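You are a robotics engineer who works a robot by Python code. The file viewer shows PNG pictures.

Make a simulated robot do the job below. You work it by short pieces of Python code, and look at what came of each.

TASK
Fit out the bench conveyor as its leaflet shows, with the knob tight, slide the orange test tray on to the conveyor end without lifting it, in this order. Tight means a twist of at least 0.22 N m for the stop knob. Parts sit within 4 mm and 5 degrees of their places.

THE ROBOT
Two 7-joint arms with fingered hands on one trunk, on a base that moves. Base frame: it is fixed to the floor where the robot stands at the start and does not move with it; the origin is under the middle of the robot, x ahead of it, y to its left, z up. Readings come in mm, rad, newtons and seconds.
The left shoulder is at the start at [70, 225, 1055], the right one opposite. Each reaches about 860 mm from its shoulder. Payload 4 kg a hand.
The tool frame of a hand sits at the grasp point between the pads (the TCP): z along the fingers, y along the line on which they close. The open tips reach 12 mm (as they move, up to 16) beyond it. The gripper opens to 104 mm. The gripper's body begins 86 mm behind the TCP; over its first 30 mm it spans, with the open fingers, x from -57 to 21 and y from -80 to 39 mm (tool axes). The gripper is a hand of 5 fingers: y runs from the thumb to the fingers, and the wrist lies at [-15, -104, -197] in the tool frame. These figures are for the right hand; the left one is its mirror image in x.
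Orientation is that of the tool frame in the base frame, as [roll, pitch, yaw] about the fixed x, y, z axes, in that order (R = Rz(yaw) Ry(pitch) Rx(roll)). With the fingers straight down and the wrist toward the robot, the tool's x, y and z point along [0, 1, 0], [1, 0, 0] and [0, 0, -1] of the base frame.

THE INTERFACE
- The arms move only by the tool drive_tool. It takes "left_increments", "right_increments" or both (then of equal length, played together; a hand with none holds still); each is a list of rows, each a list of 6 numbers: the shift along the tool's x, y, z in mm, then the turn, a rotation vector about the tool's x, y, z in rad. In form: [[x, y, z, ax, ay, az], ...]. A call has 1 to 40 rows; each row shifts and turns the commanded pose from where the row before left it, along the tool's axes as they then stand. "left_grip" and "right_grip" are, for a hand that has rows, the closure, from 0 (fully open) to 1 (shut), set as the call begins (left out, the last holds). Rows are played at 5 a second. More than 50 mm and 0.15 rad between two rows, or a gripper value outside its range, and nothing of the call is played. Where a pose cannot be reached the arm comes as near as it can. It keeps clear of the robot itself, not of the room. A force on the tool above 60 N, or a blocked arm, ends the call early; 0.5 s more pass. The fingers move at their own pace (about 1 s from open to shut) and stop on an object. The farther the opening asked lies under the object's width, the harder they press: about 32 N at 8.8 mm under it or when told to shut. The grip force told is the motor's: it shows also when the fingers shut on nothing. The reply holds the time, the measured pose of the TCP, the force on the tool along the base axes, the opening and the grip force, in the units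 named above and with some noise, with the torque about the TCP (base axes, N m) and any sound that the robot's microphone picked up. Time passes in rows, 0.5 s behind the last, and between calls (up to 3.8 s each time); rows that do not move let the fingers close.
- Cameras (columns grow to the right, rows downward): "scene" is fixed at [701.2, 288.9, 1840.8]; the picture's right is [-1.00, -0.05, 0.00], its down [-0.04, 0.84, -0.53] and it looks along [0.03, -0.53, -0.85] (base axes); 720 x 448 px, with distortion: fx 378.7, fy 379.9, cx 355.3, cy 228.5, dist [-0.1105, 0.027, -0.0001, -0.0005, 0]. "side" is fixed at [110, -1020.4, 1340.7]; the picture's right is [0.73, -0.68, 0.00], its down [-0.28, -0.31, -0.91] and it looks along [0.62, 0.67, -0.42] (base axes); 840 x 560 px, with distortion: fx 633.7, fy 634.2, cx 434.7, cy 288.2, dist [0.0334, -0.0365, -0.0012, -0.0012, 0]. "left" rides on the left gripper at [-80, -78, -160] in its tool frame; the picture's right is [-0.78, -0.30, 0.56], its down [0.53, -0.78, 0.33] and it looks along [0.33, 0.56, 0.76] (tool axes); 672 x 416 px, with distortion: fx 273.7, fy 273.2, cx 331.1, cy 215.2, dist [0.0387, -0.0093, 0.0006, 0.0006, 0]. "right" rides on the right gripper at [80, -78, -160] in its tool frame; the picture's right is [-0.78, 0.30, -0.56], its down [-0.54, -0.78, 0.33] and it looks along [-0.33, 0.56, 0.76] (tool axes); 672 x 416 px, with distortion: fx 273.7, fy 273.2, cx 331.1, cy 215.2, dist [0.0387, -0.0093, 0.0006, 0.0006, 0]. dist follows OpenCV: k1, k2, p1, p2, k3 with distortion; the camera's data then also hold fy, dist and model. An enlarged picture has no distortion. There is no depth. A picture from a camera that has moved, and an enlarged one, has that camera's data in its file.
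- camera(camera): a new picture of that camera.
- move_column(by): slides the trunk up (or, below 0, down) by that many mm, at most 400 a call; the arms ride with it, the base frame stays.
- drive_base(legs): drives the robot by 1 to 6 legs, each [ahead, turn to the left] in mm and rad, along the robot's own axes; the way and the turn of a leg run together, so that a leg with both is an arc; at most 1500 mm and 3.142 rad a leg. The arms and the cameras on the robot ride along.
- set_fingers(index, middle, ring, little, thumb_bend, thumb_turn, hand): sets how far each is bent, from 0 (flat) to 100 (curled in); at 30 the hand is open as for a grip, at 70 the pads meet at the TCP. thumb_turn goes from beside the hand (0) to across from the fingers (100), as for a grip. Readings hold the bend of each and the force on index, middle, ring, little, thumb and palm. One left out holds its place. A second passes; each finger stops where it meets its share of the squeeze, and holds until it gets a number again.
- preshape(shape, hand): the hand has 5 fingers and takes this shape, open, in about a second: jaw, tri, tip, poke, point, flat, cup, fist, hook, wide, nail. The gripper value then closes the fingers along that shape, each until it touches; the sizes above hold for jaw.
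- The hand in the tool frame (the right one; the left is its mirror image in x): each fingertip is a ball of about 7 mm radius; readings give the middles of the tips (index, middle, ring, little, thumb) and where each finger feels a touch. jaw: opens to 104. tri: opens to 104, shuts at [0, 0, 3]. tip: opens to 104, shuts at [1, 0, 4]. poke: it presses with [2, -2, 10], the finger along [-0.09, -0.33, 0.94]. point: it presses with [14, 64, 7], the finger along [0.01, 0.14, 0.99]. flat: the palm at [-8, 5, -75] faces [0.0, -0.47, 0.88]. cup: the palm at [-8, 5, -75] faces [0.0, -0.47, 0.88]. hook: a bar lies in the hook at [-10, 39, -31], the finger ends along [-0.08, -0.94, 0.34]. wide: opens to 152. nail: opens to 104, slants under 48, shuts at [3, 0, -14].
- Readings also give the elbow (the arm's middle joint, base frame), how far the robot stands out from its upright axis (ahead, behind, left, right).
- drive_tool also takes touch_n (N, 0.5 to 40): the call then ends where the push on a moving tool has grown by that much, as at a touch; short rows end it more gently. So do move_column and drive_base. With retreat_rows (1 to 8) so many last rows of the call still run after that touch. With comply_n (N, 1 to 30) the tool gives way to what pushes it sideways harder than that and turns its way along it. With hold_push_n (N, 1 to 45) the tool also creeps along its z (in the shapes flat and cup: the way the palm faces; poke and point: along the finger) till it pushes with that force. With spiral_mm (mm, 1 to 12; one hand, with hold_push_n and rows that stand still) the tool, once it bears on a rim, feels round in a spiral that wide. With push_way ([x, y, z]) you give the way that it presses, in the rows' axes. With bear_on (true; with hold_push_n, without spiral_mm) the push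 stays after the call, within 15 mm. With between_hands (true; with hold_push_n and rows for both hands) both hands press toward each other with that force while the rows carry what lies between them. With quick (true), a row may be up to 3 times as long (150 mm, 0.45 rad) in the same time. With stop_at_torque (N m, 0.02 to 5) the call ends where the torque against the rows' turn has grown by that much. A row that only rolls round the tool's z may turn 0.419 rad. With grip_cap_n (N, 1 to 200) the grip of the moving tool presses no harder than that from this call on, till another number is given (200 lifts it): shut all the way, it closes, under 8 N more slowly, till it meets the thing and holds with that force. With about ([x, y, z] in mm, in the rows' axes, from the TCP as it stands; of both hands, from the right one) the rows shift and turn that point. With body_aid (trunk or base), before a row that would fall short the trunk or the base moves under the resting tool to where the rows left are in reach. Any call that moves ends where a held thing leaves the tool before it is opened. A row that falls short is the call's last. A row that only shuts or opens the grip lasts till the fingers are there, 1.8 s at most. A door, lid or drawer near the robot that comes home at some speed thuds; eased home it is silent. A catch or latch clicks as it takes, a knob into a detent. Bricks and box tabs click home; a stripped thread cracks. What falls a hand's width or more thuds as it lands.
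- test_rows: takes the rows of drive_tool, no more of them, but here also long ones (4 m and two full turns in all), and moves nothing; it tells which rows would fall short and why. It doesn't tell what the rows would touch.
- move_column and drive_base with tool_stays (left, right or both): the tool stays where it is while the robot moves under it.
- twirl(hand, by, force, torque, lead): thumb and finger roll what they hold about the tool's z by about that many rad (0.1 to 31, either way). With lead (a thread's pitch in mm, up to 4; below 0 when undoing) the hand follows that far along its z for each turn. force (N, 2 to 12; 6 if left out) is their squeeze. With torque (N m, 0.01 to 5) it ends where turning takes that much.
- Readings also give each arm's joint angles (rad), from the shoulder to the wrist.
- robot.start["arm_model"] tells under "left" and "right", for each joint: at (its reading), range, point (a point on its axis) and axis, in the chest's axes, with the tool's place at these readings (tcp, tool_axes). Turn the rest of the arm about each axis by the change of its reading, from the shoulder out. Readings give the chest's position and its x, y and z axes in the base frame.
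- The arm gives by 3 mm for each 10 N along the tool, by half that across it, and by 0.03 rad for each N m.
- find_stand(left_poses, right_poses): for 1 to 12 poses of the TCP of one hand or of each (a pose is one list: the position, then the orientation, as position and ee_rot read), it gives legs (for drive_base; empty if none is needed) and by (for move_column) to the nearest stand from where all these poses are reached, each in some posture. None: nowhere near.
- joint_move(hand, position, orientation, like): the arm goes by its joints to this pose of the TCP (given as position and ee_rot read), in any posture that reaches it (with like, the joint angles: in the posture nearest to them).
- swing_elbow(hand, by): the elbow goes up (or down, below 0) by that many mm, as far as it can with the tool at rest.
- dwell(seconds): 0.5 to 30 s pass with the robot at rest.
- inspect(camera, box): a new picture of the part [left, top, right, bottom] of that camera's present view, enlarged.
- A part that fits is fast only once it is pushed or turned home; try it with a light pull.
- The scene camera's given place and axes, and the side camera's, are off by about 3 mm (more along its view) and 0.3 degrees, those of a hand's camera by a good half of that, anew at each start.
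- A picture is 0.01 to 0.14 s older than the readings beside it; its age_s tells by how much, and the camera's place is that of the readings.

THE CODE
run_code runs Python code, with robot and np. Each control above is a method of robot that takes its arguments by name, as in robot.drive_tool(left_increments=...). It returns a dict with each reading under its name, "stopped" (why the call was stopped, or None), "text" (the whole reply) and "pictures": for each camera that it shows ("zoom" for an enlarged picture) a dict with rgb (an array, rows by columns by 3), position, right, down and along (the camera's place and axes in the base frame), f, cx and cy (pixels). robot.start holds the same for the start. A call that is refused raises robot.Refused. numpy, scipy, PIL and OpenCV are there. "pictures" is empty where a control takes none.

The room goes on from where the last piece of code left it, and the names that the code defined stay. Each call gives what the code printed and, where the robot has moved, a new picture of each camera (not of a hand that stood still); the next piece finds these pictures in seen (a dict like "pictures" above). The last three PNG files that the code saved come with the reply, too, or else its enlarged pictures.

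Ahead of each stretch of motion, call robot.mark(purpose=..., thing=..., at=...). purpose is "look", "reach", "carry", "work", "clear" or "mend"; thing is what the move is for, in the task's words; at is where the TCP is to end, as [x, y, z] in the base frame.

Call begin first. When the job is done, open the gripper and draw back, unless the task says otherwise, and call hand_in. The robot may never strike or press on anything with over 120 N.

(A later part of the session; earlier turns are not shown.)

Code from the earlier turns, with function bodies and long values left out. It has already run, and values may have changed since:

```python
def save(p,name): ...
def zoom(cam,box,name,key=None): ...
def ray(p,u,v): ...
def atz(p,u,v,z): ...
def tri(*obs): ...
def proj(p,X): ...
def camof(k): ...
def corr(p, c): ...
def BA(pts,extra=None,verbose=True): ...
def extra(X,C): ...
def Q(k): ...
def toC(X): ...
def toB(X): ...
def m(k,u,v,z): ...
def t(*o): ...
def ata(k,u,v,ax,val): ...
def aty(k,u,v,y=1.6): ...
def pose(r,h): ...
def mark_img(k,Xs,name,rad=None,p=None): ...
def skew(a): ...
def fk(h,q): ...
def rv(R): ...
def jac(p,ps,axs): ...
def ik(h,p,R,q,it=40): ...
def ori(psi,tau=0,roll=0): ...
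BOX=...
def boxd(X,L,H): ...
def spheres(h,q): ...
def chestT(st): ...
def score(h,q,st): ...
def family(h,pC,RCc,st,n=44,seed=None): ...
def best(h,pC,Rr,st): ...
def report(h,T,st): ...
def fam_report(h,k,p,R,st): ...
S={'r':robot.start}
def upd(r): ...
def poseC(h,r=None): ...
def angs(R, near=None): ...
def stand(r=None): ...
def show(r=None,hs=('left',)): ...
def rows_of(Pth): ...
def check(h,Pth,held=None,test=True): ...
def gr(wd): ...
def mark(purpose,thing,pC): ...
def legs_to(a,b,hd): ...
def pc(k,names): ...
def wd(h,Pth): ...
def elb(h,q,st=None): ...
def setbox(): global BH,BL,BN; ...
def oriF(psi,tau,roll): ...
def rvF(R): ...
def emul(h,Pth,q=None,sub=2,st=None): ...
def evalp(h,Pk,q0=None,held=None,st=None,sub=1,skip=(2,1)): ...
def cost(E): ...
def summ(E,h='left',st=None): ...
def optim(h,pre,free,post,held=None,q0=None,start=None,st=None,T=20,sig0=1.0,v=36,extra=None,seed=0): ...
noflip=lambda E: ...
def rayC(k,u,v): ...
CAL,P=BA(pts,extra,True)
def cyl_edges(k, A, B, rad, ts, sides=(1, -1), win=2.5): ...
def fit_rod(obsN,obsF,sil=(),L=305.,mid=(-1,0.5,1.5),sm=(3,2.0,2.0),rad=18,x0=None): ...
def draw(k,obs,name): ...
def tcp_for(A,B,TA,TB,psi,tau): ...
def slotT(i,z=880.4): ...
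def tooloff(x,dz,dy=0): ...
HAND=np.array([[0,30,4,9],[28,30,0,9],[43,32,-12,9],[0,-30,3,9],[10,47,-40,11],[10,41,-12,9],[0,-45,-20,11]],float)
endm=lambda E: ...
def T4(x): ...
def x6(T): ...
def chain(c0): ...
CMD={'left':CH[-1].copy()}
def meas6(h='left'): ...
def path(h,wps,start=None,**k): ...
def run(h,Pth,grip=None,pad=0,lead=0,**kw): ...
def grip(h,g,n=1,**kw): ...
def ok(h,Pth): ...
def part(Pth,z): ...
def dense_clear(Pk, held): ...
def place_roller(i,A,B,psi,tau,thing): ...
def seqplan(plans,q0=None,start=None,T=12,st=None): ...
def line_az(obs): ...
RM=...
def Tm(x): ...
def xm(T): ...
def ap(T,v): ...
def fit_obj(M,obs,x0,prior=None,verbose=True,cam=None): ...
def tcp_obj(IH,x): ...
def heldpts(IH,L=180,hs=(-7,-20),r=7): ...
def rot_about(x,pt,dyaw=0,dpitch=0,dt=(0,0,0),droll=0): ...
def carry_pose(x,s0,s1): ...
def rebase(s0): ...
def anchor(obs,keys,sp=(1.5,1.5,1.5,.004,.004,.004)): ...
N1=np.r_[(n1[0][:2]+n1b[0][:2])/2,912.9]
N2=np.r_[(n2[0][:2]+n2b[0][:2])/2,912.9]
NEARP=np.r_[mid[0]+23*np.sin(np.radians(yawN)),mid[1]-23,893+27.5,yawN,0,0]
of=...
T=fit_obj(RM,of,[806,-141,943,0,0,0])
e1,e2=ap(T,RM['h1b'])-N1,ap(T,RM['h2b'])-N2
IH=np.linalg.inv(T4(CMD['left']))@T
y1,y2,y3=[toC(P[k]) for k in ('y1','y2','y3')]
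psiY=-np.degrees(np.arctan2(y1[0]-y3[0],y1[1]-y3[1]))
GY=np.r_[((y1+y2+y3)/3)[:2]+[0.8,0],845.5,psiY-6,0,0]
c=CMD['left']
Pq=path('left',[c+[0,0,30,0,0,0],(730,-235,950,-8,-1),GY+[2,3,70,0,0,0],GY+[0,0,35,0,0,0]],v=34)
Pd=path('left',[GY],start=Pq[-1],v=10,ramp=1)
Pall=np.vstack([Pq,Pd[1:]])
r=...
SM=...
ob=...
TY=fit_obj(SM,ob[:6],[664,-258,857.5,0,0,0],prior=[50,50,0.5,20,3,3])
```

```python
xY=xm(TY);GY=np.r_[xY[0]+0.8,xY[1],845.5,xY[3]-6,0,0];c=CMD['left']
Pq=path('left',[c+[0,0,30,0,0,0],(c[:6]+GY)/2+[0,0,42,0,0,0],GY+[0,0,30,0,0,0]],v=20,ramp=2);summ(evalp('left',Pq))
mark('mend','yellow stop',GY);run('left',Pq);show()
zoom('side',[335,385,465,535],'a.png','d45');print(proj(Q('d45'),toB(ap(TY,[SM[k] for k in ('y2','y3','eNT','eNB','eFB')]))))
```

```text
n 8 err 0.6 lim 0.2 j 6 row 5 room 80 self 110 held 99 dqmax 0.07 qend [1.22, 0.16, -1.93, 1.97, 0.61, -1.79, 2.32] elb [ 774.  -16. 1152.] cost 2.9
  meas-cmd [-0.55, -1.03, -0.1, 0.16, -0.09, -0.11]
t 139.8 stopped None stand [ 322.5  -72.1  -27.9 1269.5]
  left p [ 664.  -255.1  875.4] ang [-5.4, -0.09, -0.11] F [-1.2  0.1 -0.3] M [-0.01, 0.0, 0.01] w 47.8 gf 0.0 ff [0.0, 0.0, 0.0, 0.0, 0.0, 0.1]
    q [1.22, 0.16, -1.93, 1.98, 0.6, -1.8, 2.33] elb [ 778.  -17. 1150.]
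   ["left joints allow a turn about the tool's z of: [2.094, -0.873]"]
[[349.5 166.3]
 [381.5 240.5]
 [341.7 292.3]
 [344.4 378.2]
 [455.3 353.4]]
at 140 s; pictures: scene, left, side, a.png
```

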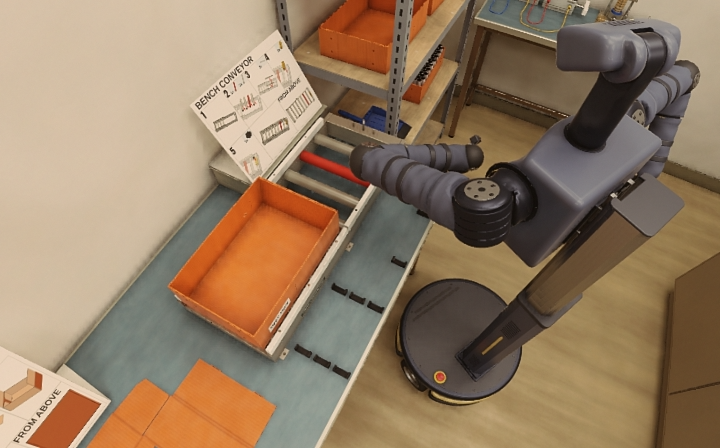

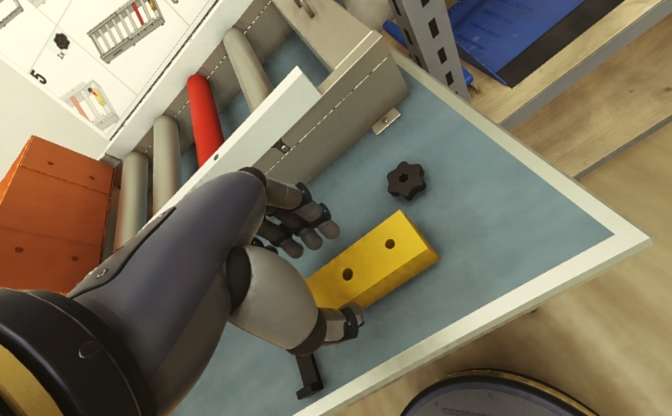

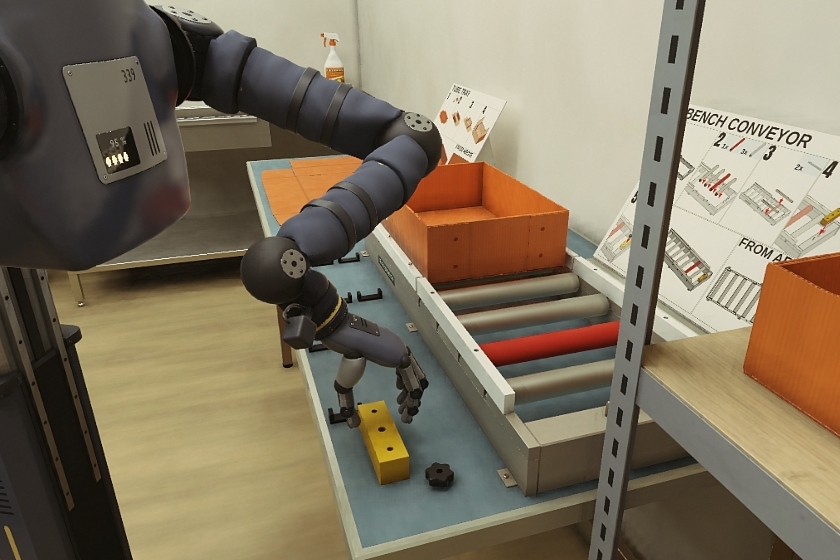

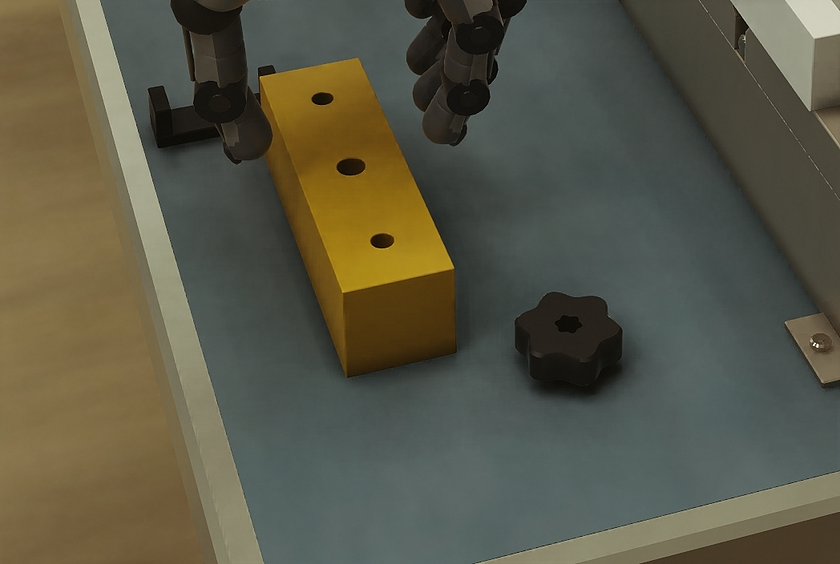

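```python
Pd=path('left',[GY+[0.4,0.8,0,0,0,0]],v=5,ramp=1)
mark('reach','yellow stop',GY);r=run('left',Pd,touch_n=5);show()
if r['stopped'] is None:
    grip('left',1.0,n=3);show();print(S['r']['left_fingertips'])
    zoom('side',[335,385,465,535],'a.png','d46');zoom('left',[280,170,470,340],'b.png','l38')
```

```text
meas-cmd [-2.13, 0.27, -0.1, 0.16, -0.09, 0.0]
t 141.7 stopped None stand [ 322.3  -72.   -27.9 1269.5]
  left p [ 662.8 -253.   845.4] ang [-5.4, -0.09, 0.0] F [-0.3  0.2 -0.5] M [0.0, -0.01, 0.0] w 47.8 gf 0.1 ff [0.0, 0.1, 0.0, 0.0, 0.0, 0.1]
    q [1.16, 0.16, -1.97, 1.92, 0.55, -1.76, 2.33] elb [ 769.  -15. 1131.]
   ["left joints allow a turn about the tool's z of: [4.363, -0.873]"]
t 143.4 stopped None stand [ 322.3  -72.   -27.9 1269.5]
  left p [ 663.  -253.2  845.3] ang [-5.4, -0.09, -0.11] F [ 1.  -0.2  0.1] M [-0.0, 0.03, -0.01] w 25.5 gf 32.2 ff [18.6, 7.7, 4.1, 0.0, 30.3, 0.0]
    q [1.16, 0.16, -1.97, 1.92, 0.55, -1.76, 2.33] elb [ 769.  -15. 1131.]
   ["left joints allow a turn about the tool's z of: [4.363, -0.873]"]
[[-3.4, 21.6, 4.4], [11.9, 20.7, 3.9], [28.0, 18.0, -0.7], [42.0, 17.1, -11.8], [-0.6, -22.7, 2.8]]
at 143 s; pictures: scene, left, side, a.png, b.png
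```

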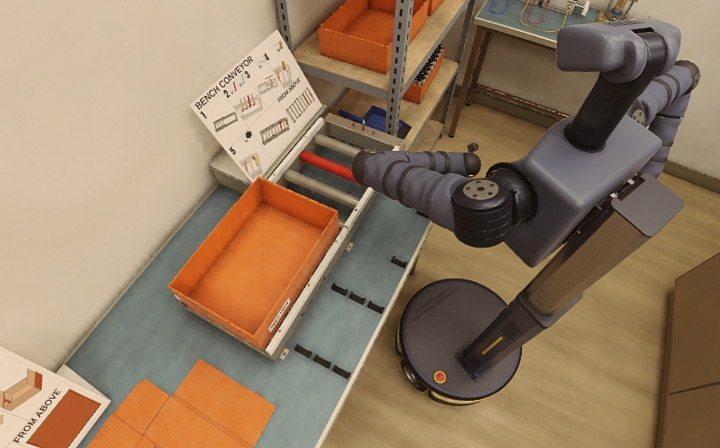

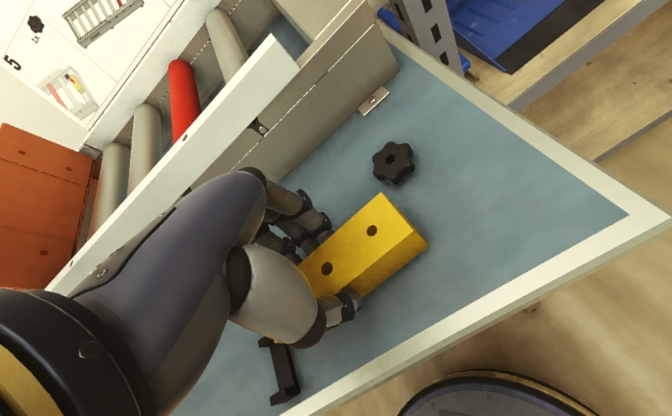

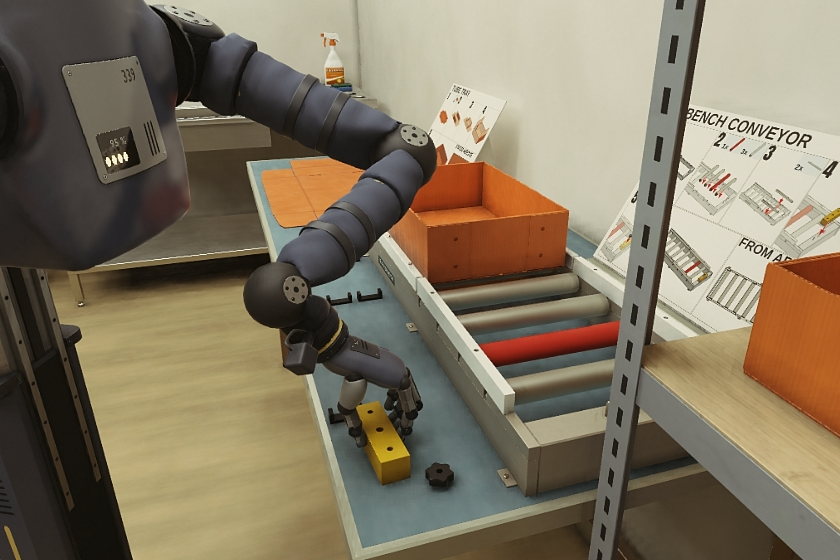

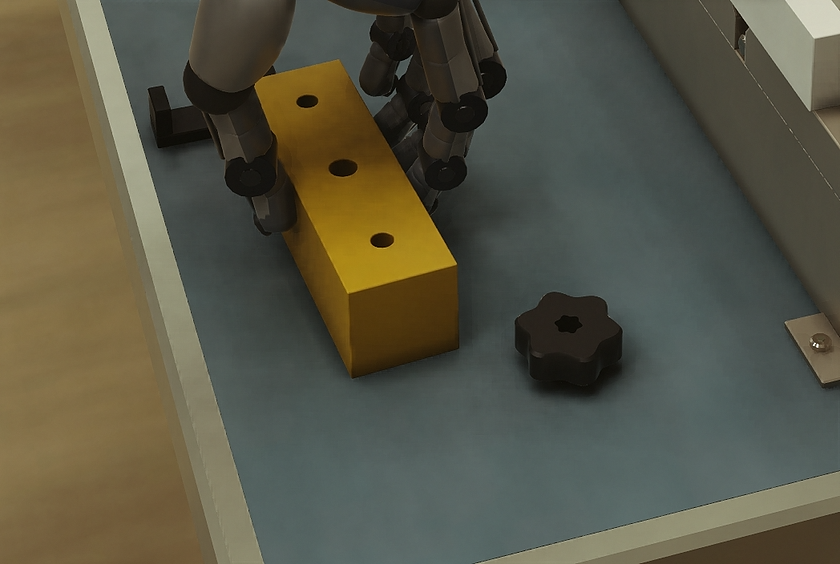

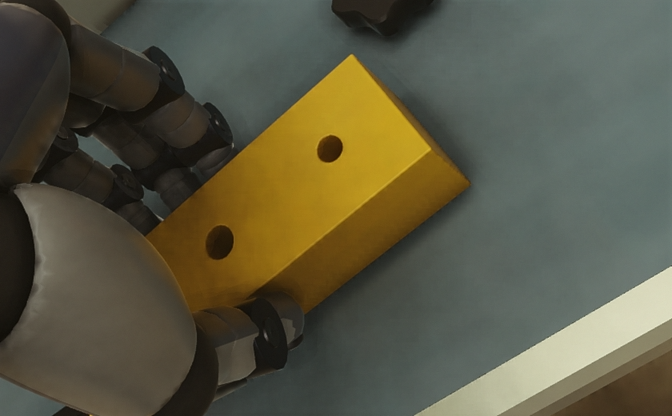

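```python
of=[('y1','d46',307,101),('y2','d46',343,168),('y3','d46',382,240),('eNT','d46',349,293),('eFT','d46',457,264),('eNB','d46',352,378),('eFB','d46',459,348)]
oh=[('y2','l38',219.5,242),('y3','l38',330,148),('eFT','l38',352,54),('eNT','l38',430,149),('eNB','l38',470,184)]
TY=fit_obj(SM,of,[662,-254,857.5,3,0,0],prior=[5,5,0.5,20,3,3]);Th=fit_obj(SM,oh,[662,-254,857.5,3,0,0])
IH=np.linalg.inv(T4(meas6()))@TY
STOPP=np.array([953.2,-360.2,893+33.5,-90,0,0.]);XH=tcp_obj(IH,STOPP+[0,0,60,0,0,0]);print(XH)
SH_=np.array([list(ap(IH,[0,s,-16]))+[24] for s in np.linspace(-44,44,5)]+[[11,42,-38,11],[43,33,-48,10],[0,-42,-20,11]])
c=CMD['left']
Pq=path('left',[c+[3,0,55,0,0,0],(760,-270,975,-42,0,0),(900,-315,995,-85,0,0),XH+[-4,8,8,2,0,0],XH],v=30,w=0.09);summ(evalp('left',Pq,held=SH_))
if dense_clear(Pq,SH_)>8 and ok('left',Pq):
    mark('carry','yellow stop',tcp_obj(IH,STOPP));run('left',Pq,pad=1);show();print(S['r']['left_fingertips'])
    zoom('scene',[330,95,400,150],'a.png','s40');zoom('left',[280,170,470,340],'b.png','l39');zoom('side',[560,330,680,450],'c.png','d47')
```

```text
pose [661.58, -253.85, 857.28, 4.07, 0.18, 0.05] sd [0.23, 0.7, 0.52, 0.26, 0.49, 0.29] res [0.3, 0.7, 0.5, 1.3, 1.2, 1.0, 0.9]
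pose [661.49, -251.13, 855.08, 4.0, -0.09, 0.11] sd [0.5, 0.2, 0.8, 0.42, 0.64, 0.58] res [0.8, 0.9, 0.7, 0.8, 0.3]
[ 953.7 -361.7  974.5  -99.5    0.1   -0.1]
 n 24 err 0.4 lim 0.16 j 6 row 4 room 42 self 106 held 29 dqmax 0.29 qend [1.42, 0.19, -1.62, 0.66, 2.07, -0.99, -0.97] elb [ 796.  -20. 1221.] cost 9.9
 dense [(28, 'railN'), (28, 'railN')]
  meas-cmd [-1.4, 1.34, 0.38, 0.28, 0.17, -0.03]
t 148.7 stopped None stand [ 323.2  -71.9  -27.9 1274.9]
  left p [ 952.3 -360.3  974.9] ang [-99.2, 0.26, -0.17] F [ 0.3 -0.3 -1.5] M [0.01, -0.02, 0.03] w 25.0 gf 31.1 ff [16.6, 8.9, 6.5, 0.0, 31.9, 0.0]
    q [1.4, 0.2, -1.55, 0.68, 2.0, -0.99, -0.95] elb [ 796.  -15. 1216.]
   ["left joints allow a turn about the tool's z of: [0.175, -2.269]"]
[[-3.4, 21.6, 4.4], [12.2, 21.4, 3.4], [28.0, 19.2, 1.6], [42.0, 17.1, -11.8], [1.6, -23.5, 2.6]]
at 149 s; pictures: scene, left, side, a.png, b.png, c.png
```

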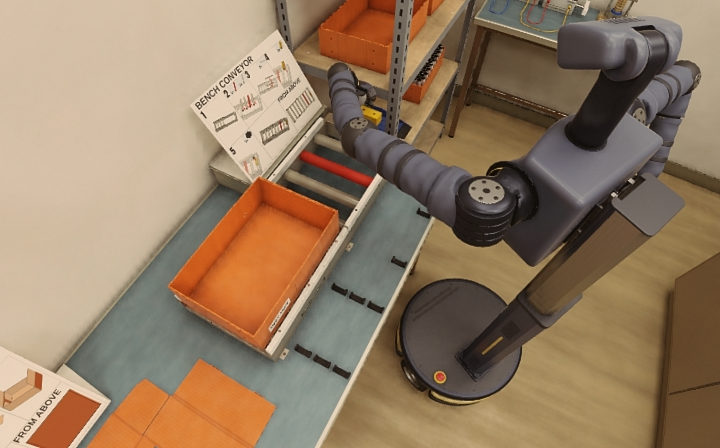

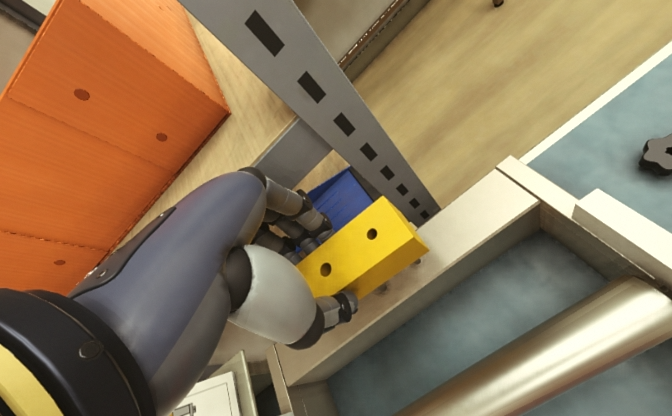

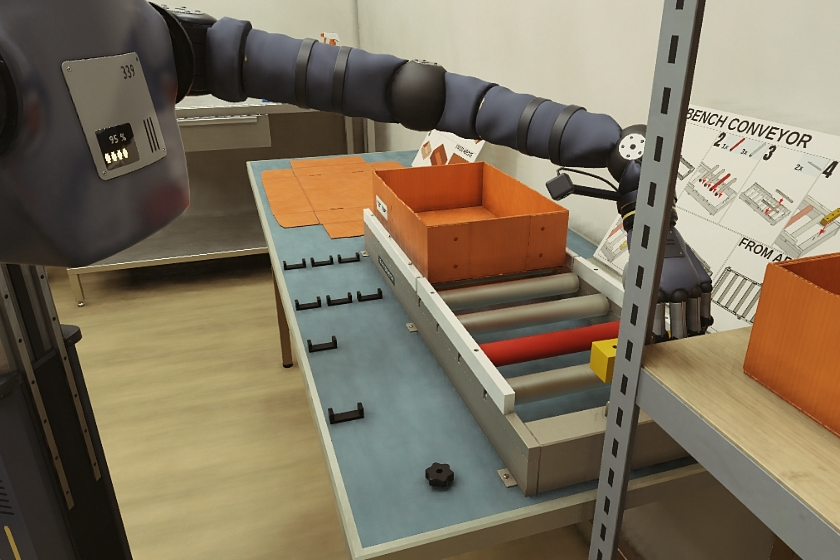

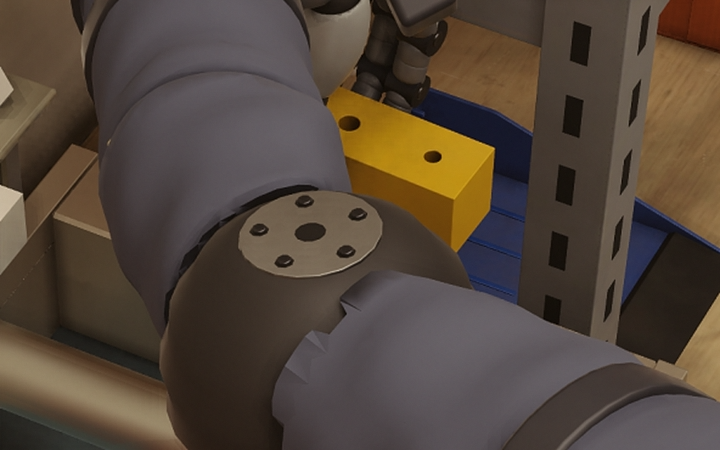

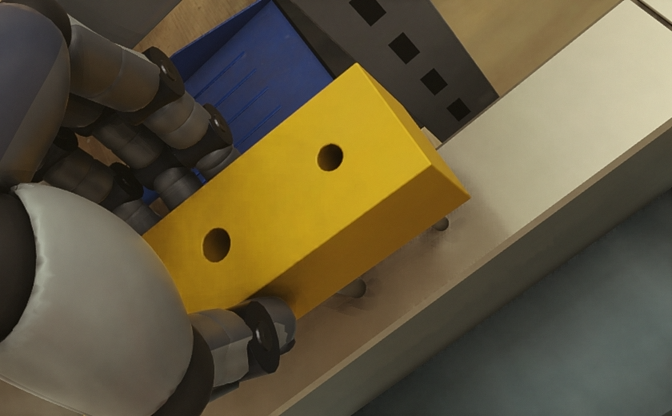

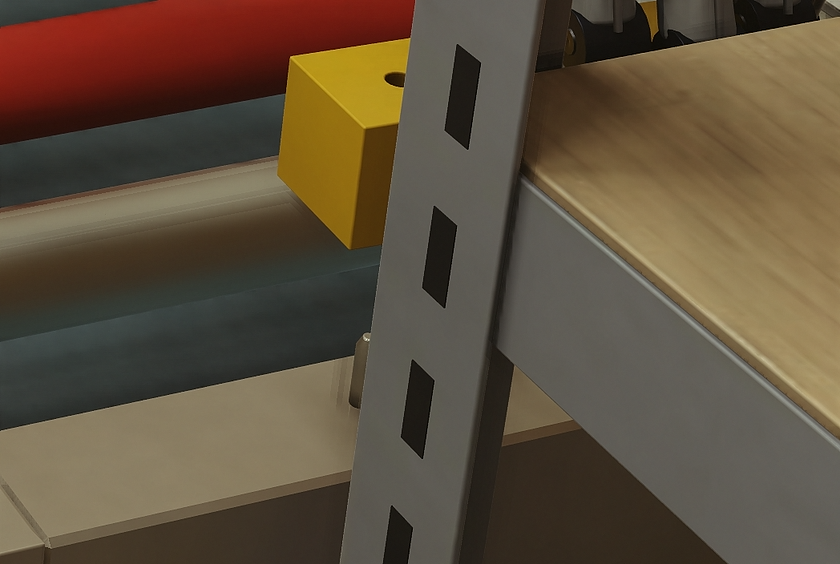

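```python
of=[('y2','s40',349,123),('y3','s40',432,156.5),('eFT','s40',495,148),('eNT','s40',454,200),('eFB','s40',490,210),('y3','d47',398,79),('eNT','d47',289,57),('eFT','d47',365,129),('eNB','d47',277,175),('eFB','d47',351,249)]
oh=[('y2','l39',216.5,245),('y3','l39',330,157.5),('eFT','l39',357,62),('eNT','l39',432,162),('eNB','l39',471,198)]
x0=[953,-360,986,-90,0,0];TY=fit_obj(SM,of,x0);Th=fit_obj(SM,oh,x0)
print('near pin top',t(('d47',368,337),('s16',491,143)),m('s16',491,143,913),m('s16',490.5,163,893))
print('stud',m('s26',674,394,893),m('s16',435,141,893),ata('s26',675,284,1,-360.5),'far pin',m('s26',564.5,308,913),m('s26',564,352.5,893))
print('handcam',proj(Q('l39'),toB([953.2,-360.3,893])),proj(Q('l39'),toB([913.2,-360.3,893])))
zoom('scene',[345,110,385,140],'a.png','s41')
for k in ('s16','s26'): mark_img(k,toB(np.array([[a,-360.3,z] for a,z in [(913.2,893),(913.2,913),(953.2,893),(953.2,942),(993.2,893),(993.2,913)]])),'b.png' if k=='s16' else 'c.png',3)
```

```text
pose [954.44, -360.67, 985.72, -92.5, -0.48, 0.66] sd [0.17, 0.37, 0.38, 0.38, 0.39, 0.38] res [1.4, 2.0, 1.5, 1.6, 0.6, 3.2, 1.0, 1.3, 0.7, 1.3]
pose [956.34, -357.02, 983.61, -92.08, 0.15, 0.97] sd [0.17, 0.44, 0.74, 0.39, 0.61, 0.55] res [0.1, 0.6, 0.6, 0.3, 0.2]
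near pin top (array([ 913.9, -360.4,  912.4]), [0.2, 0.2]) [ 913.9 -360.   913. ] [ 914.8 -363.2  893. ]
stud [ 954.1 -362.4  893. ] [ 955.2 -364.4  893. ] [ 954.1 -360.5  940.8] far pin [ 994.2 -361.8  913. ] [ 994.8 -362.7  893. ]
handcam [356.4 278.1] [440.4 213. ]
at 149 s; pictures: a.png, b.png, c.png
```

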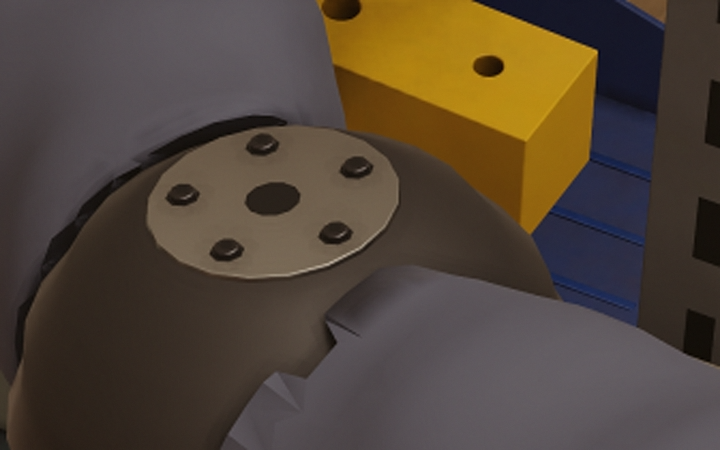

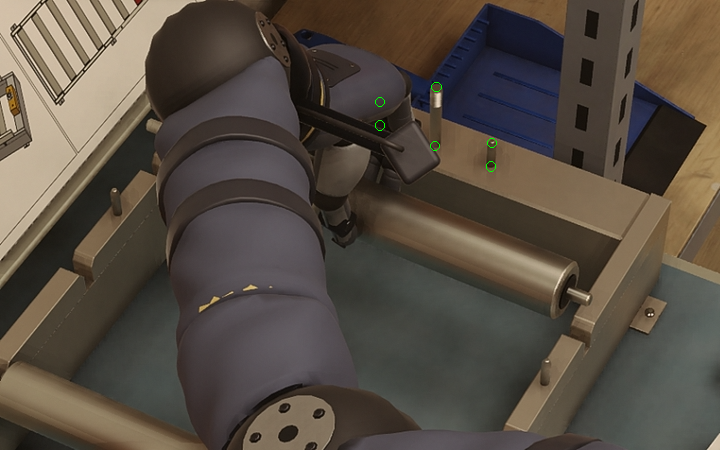

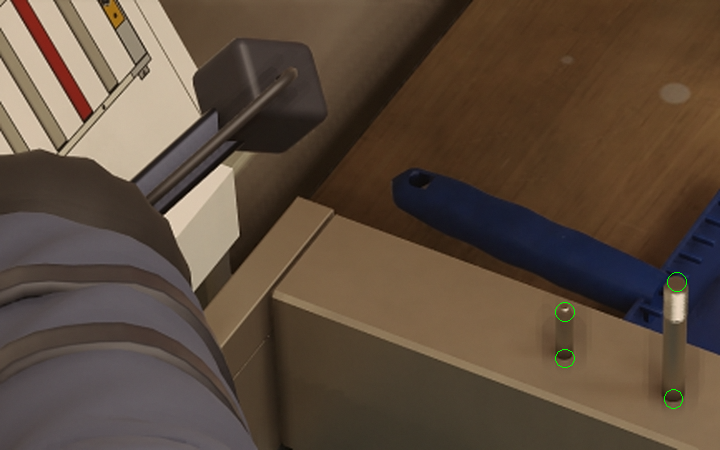

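```python
STOPP=np.array([954.0,-360.7,893+33.5,-90.3,0,0.]);xs=np.array([954.4,-360.7,985.7,-92.3,-0.25,0.75])
IH=np.linalg.inv(T4(CMD['left']))@Tm(xs);IHm=np.linalg.inv(T4(meas6()))@Tm(xs)
Pq=path('left',[tcp_obj(IH,STOPP+[0,0,51.5,0,0,0])],v=3,w=0.012,ramp=1);mark('carry','yellow stop',tcp_obj(IH,STOPP));run('left',Pq,pad=1);show()
print(np.round(xm(T4(meas6())@IHm),2).tolist())
zoom('scene',[330,95,400,150],'a.png','s42');zoom('side',[560,330,680,450],'c.png','d48')
```

```text
meas-cmd [-0.1, 1.02, -0.43, 0.23, 0.26, -0.0]
t 150.2 stopped None stand [ 323.2  -71.8  -27.9 1274.9]
  left p [ 953.1 -360.6  966.4] ang [-97.25, 0.21, -0.92] F [ 0.2  0.1 -1.2] M [-0.02, 0.01, -0.02] w 23.8 gf 31.7 ff [15.7, 7.7, 7.2, 0.7, 31.3, 0.1]
    q [1.39, 0.2, -1.56, 0.67, 1.99, -0.98, -0.92] elb [ 793.  -19. 1215.]
   ["left joints allow a turn about the tool's z of: [0.175, -2.269]"]
[955.34, -360.95, 977.17, -90.35, -0.1, 0.02]
at 150 s; pictures: scene, left, side, a.png, c.png
```

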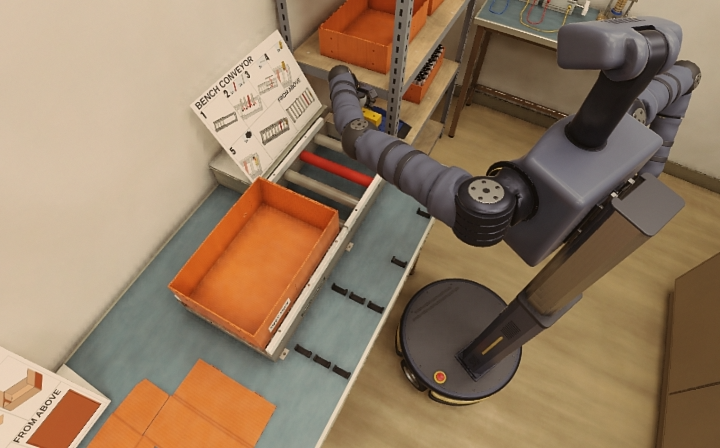

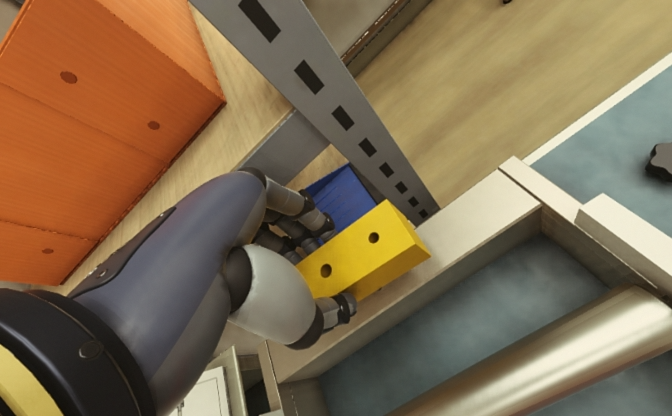

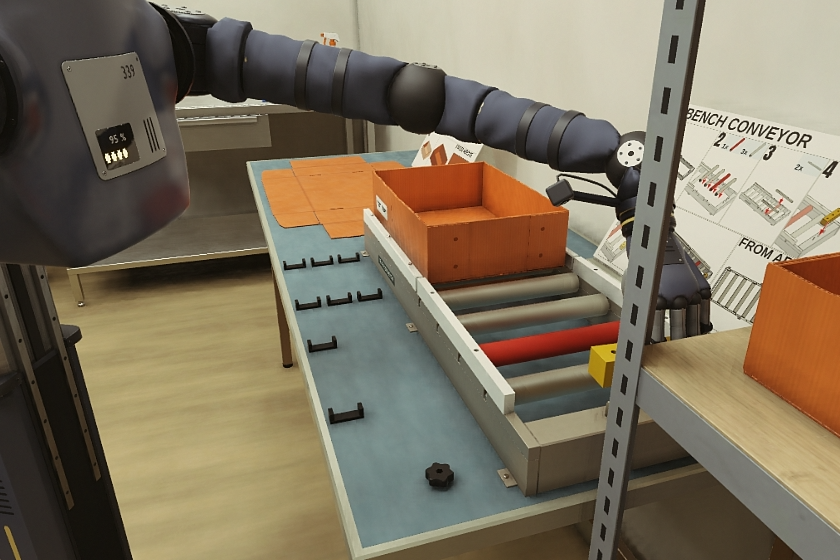

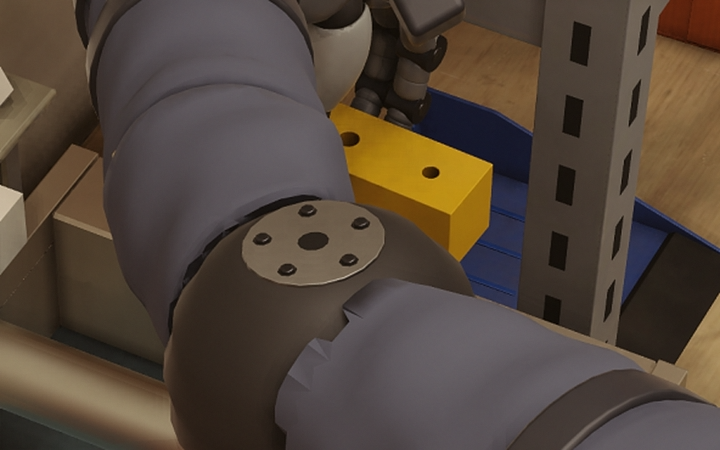

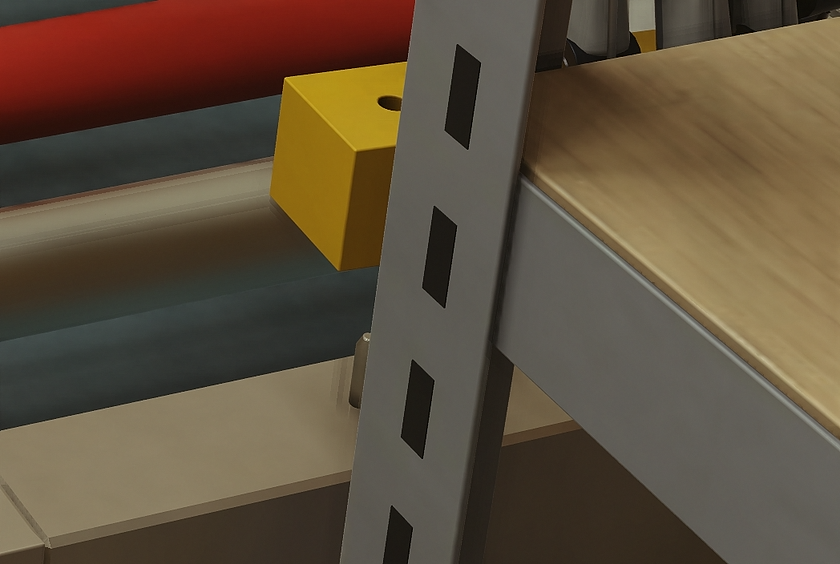

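```python
zoom('left',[280,170,470,340],'b.png','l40')
of=[('y2','s42',349,139),('y3','s42',430.5,172),('eFT','s42',493,165),('eNT','s42',451,216),('eFB','s42',488,226),('y3','d48',391,103),('eNT','d48',284,77),('eFT','d48',356,152),('eNB','d48',271,196),('eFB','d48',341,271)]
TY=fit_obj(SM,of,x0);print(ap(TY,SM['y2b'])-[954,-360.7,941.5])
```

```text
pose [954.37, -360.26, 978.1, -93.78, -0.26, 0.14] sd [0.15, 0.34, 0.35, 0.35, 0.42, 0.36] res [0.2, 1.7, 1.0, 0.8, 1.0, 3.6, 0.6, 1.3, 1.1, 1.0]
[0.4 0.3 3.1]
at 150 s; pictures: b.png
```

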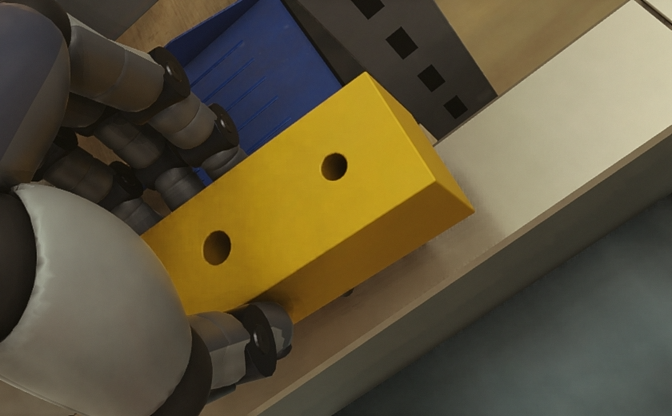

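```python
IH=np.linalg.inv(T4(CMD['left']))@TY
Pq=path('left',[tcp_obj(IH,STOPP+[0,0,49.5,-2.5,0,0]),tcp_obj(IH,STOPP+[0,0,44,-1.5,0,0])],v=1.6,w=0.012,ramp=1)
Pq=np.vstack([Pq,path('left',[tcp_obj(IH,STOPP+[0,0,23,0,0,0])],start=Pq[-1],v=4,w=0.012,ramp=1)[1:]]);print(len(Pq))
run('left',Pq,touch_n=4);show();print(S['r']['left_fingertips'])
zoom('scene',[330,100,400,155],'a.png','s43');zoom('side',[560,330,680,450],'c.png','d49');zoom('left',[280,170,470,340],'b.png','l41')
```

```text
15
  meas-cmd [1.08, 0.55, -0.22, 0.35, -0.07, -0.07]
t 153.4 stopped None stand [ 323.4  -71.8  -27.9 1274.9]
  left p [ 953.9 -361.5  938. ] ang [-93.64, -0.38, -1.15] F [ 0.1 -0.2 -0.7] M [0.05, -0.02, 0.0] w 23.5 gf 32.4 ff [16.9, 7.3, 5.5, 0.2, 30.0, 0.1]
    q [1.34, 0.18, -1.56, 0.65, 1.96, -0.92, -0.87] elb [ 790.  -21. 1201.]
   ["left joints allow a turn about the tool's z of: [0.175, -2.094]"]
[[-6.1, 21.0, 4.5], [10.6, 20.4, 4.2], [27.6, 18.4, 0.5], [42.9, 17.6, -12.0], [0.4, -24.1, 2.5]]
at 153 s; pictures: scene, left, side, a.png, c.png, b.png
```

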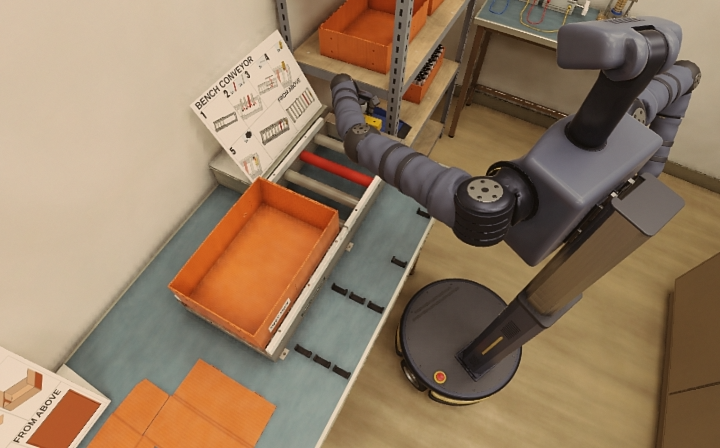

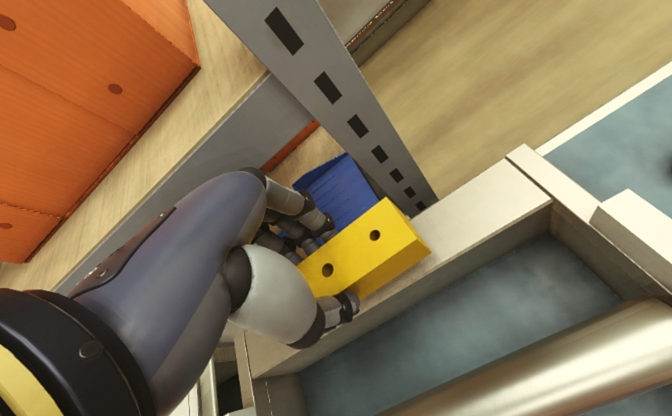

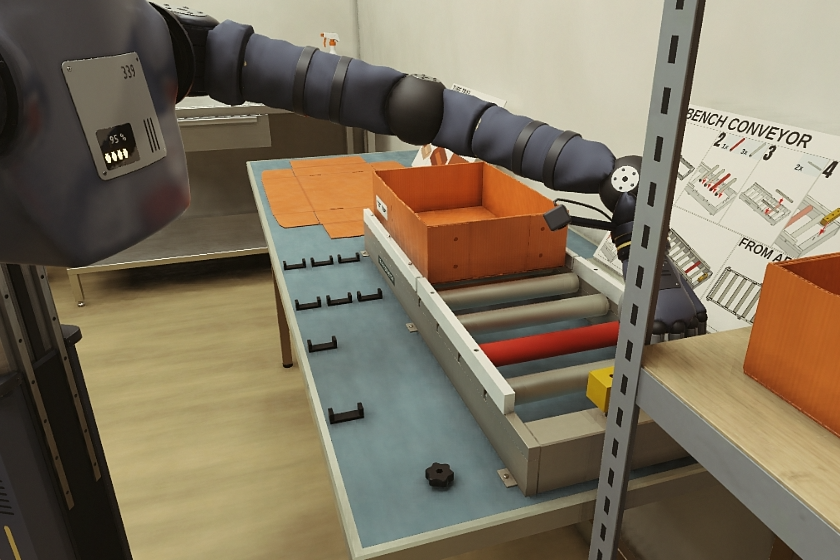

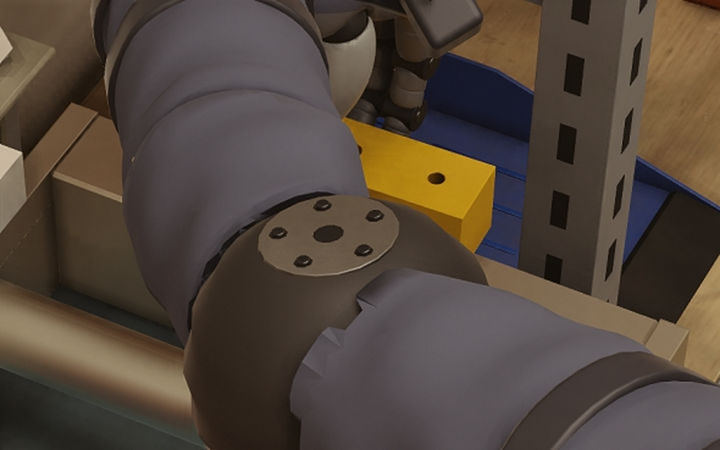

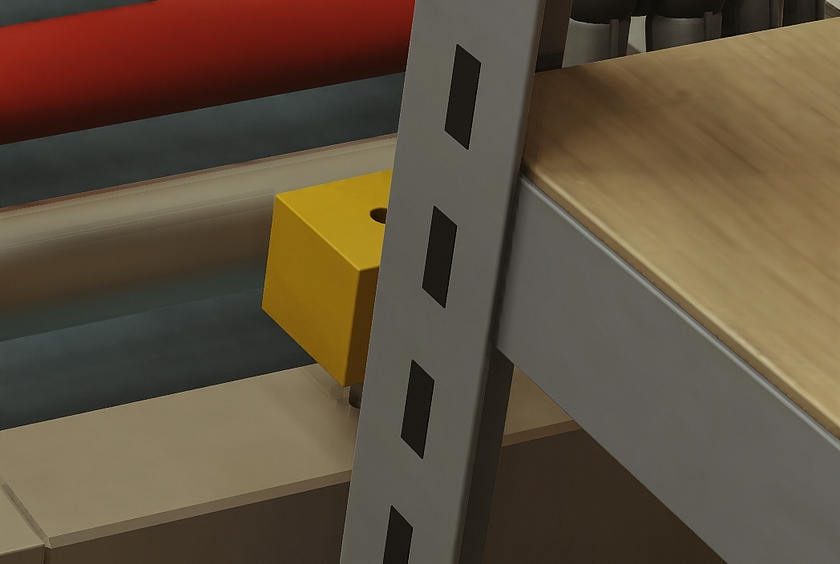

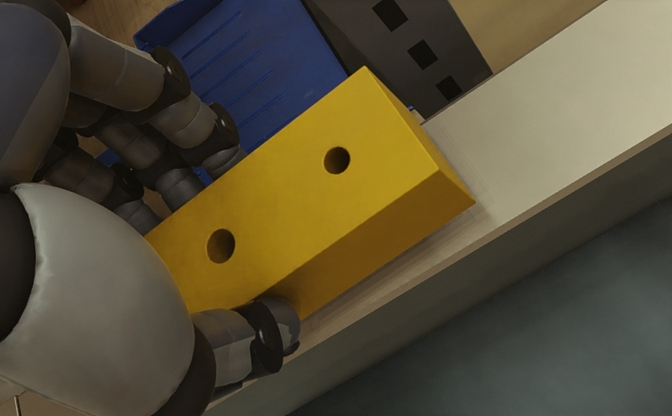

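```python
of=[('y3','s43',436.5,178.5),('eFT','s43',496,166),('eNT','s43',462,220),('eFB','s43',491,227),('y3','d49',383,215.5),('eNT','d49',274,193),('eFT','d49',359,270),('eNB','d49',262,308),('eFB','d49',344,387)]
TY=fit_obj(SM,of,[954,-360.7,949.5,-89,0,0],prior=[0.7,0.7,5,5,1.5,1.5]);print(ap(TY,SM['y3b'])-[913.9,-360.4,913],ap(TY,SM['y1b'])-[994.1,-361,913])
xs=xm(TY);dyaw=-90.3-xs[3];print(dyaw)
c=CMD['left'];X1=rot_about(c,[954,-360.7,930],dyaw,0,(-0.5,0,-1.5));X2=X1+[0,0,-5.5,0,0,0];X3=X1+[0,0,-(xs[2]-926.5)+0.5,0,0,0]
Pq=path('left',[X1,X2],v=1.6,w=0.012,ramp=1);Pq=np.vstack([Pq,path('left',[X3],start=X2,v=3,ramp=1)[1:]]);print(len(Pq))
run('left',Pq,touch_n=6);show()
zoom('scene',[330,100,400,155],'a.png','s44');zoom('side',[560,330,680,450],'c.png','d50');zoom('left',[280,170,470,340],'b.png','l42')
```

```text
pose [952.8, -360.94, 949.46, -87.97, 0.02, 0.12] sd [0.18, 0.37, 0.42, 0.37, 0.34, 0.41] res [1.3, 1.7, 1.2, 0.4, 3.3, 0.7, 0.6, 0.6, 0.3]
[-1.  -1.9  2.9] [-1.3  1.5  3. ]
-2.3264830668086347
16
  meas-cmd [0.99, 0.21, 1.24, 0.44, 0.11, -0.02]
t 156.8 stopped None stand [ 322.9  -71.5  -27.9 1275. ]
  left p [ 953.3 -361.8  915.5] ang [-95.87, -0.21, -1.09] F [3.1 0.7 1.7] M [0.0, -0.01, -0.02] w 23.5 gf 31.7 ff [16.7, 7.5, 5.7, 0.1, 30.7, 0.0]
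    q [1.3, 0.13, -1.52, 0.53, 1.97, -0.94, -1.0] elb [ 779.  -32. 1187.]
   ["left joints allow a turn about the tool's z of: [0.0, -0.524]"]
at 157 s; pictures: scene, left, side, a.png, c.png, b.png
```

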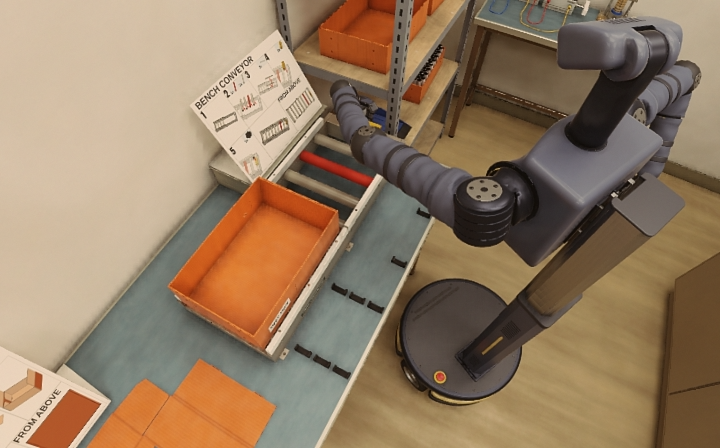

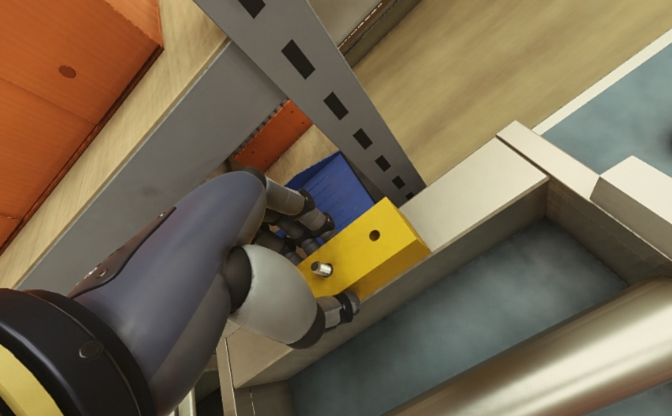

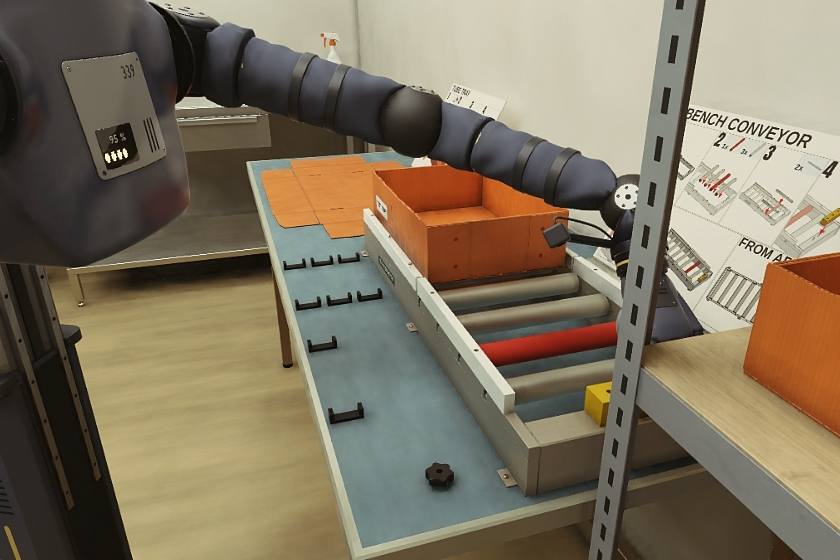

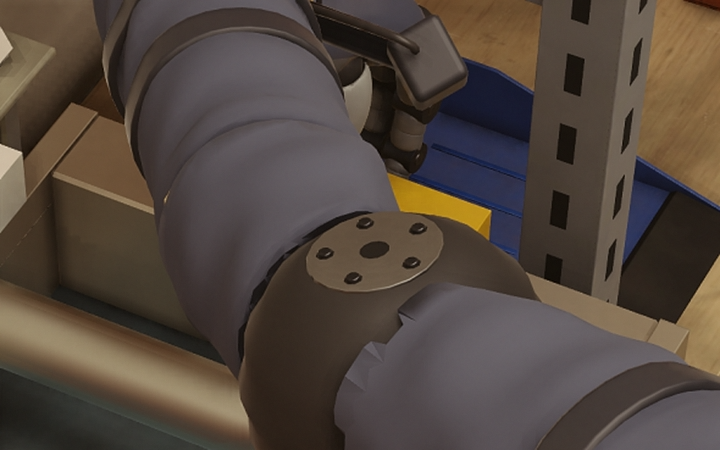

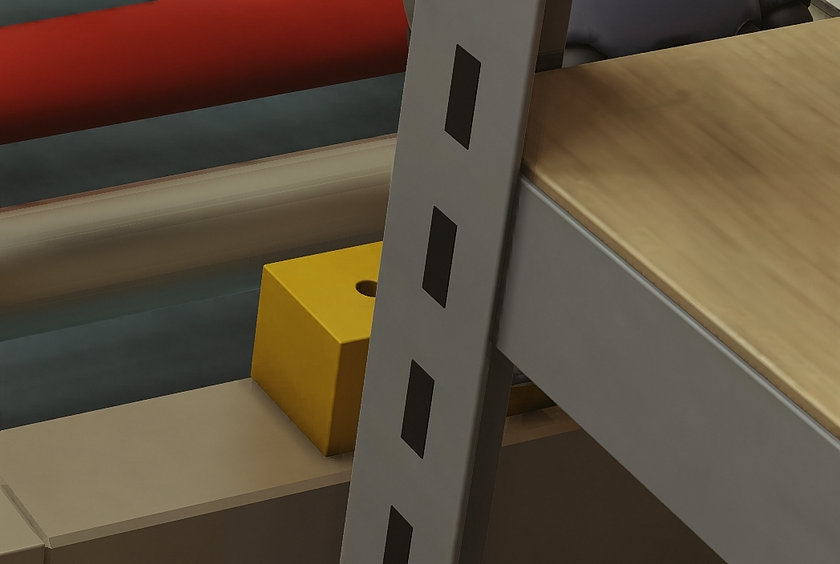

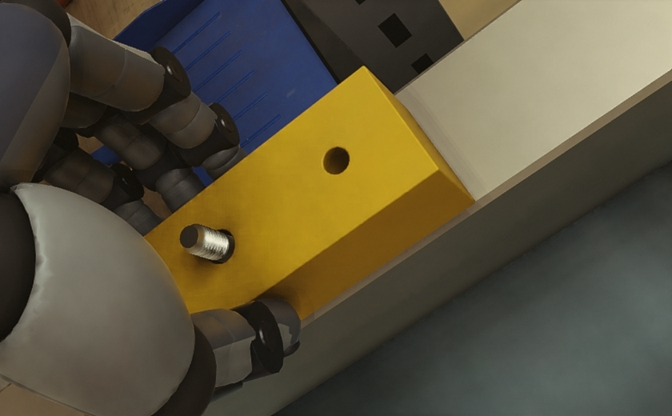

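```python
zoom('left',[290,240,360,300],'a.png','l43');Xstud=meas6()
BOX['stop']=([894,-379,890],[1014,-342,927]);BOX['stud']=([949,-365,890],[958,-356,942]);del BOX['knob'];setbox()
KN=np.array([713.9,-330.3,839.9]);c=CMD['left']
XK=np.r_[KN[:2],935,-57,0,0]
Pq=path('left',[c+[0,0,25,0,0,0],c+[-5,8,58,3,0,0],(840,-330,975,-75,0,0),XK],v=30,w=0.08);summ(evalp('left',Pq))
if dense_clear(Pq,HAND)>8 and ok('left',Pq):
    mark('clear','yellow stop',Pq[4]);grip('left',gr(46))
    mark('reach','stop knob',KN);run('left',Pq);show()
    upd(robot.preshape(shape='tip',hand='left'));show();print(S['r']['left_fingertips'])
    zoom('side',[410,440,480,505],'b.png','d51');zoom('scene',[335,100,445,190],'c.png','s45')
```

```text
n 14 err 0.4 lim 0.5 j 4 row 1 room 36 self 154 held 99 dqmax 0.33 qend [1.45, 0.33, -1.9, 1.92, 0.65, -1.07, 1.41] elb [ 810.   25. 1229.] cost 6.8
 dense [(19, 'shelf'), (21, 'shelf')]
  meas-cmd [0.74, 0.95, -0.4, 0.2, -0.03, 0.17]
t 161.9 stopped None stand [ 322.3  -71.4  -27.9 1271.5]
  left p [ 714.6 -329.3  934.6] ang [-56.8, -0.03, 0.17] F [-0.1 -0.4 -0.5] M [-0.0, 0.03, -0.02] w 45.9 gf 0.0 ff [0.0, 0.0, 0.0, 0.0, 0.0, 0.1]
    q [1.45, 0.33, -1.89, 1.93, 0.66, -1.08, 1.41] elb [ 808.   30. 1226.]
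   ["left joints allow a turn about the tool's z of: [0.698, -2.094]"]
t 162.8 stopped None stand [ 322.2  -71.4  -27.9 1271.5]
  left p [ 715.  -329.1  934.7] ang [-56.8, -0.15, 0.17] F [-0.3  0.3  1.2] M [0.0, 0.01, 0.01] w 97.7 gf 0.1 ff [0.0, 0.0, 0.1, 0.0, 0.0, 0.0]
    q [1.45, 0.33, -1.89, 1.93, 0.66, -1.08, 1.41] elb [ 808.   30. 1226.]
[[0.4, 58.1, 2.4], [9.4, -2.9, -44.2], [25.2, -7.1, -51.8], [36.0, -8.7, -59.3], [0.7, -59.1, 1.6]]
at 163 s; pictures: scene, left, side, a.png, b.png, c.png
```

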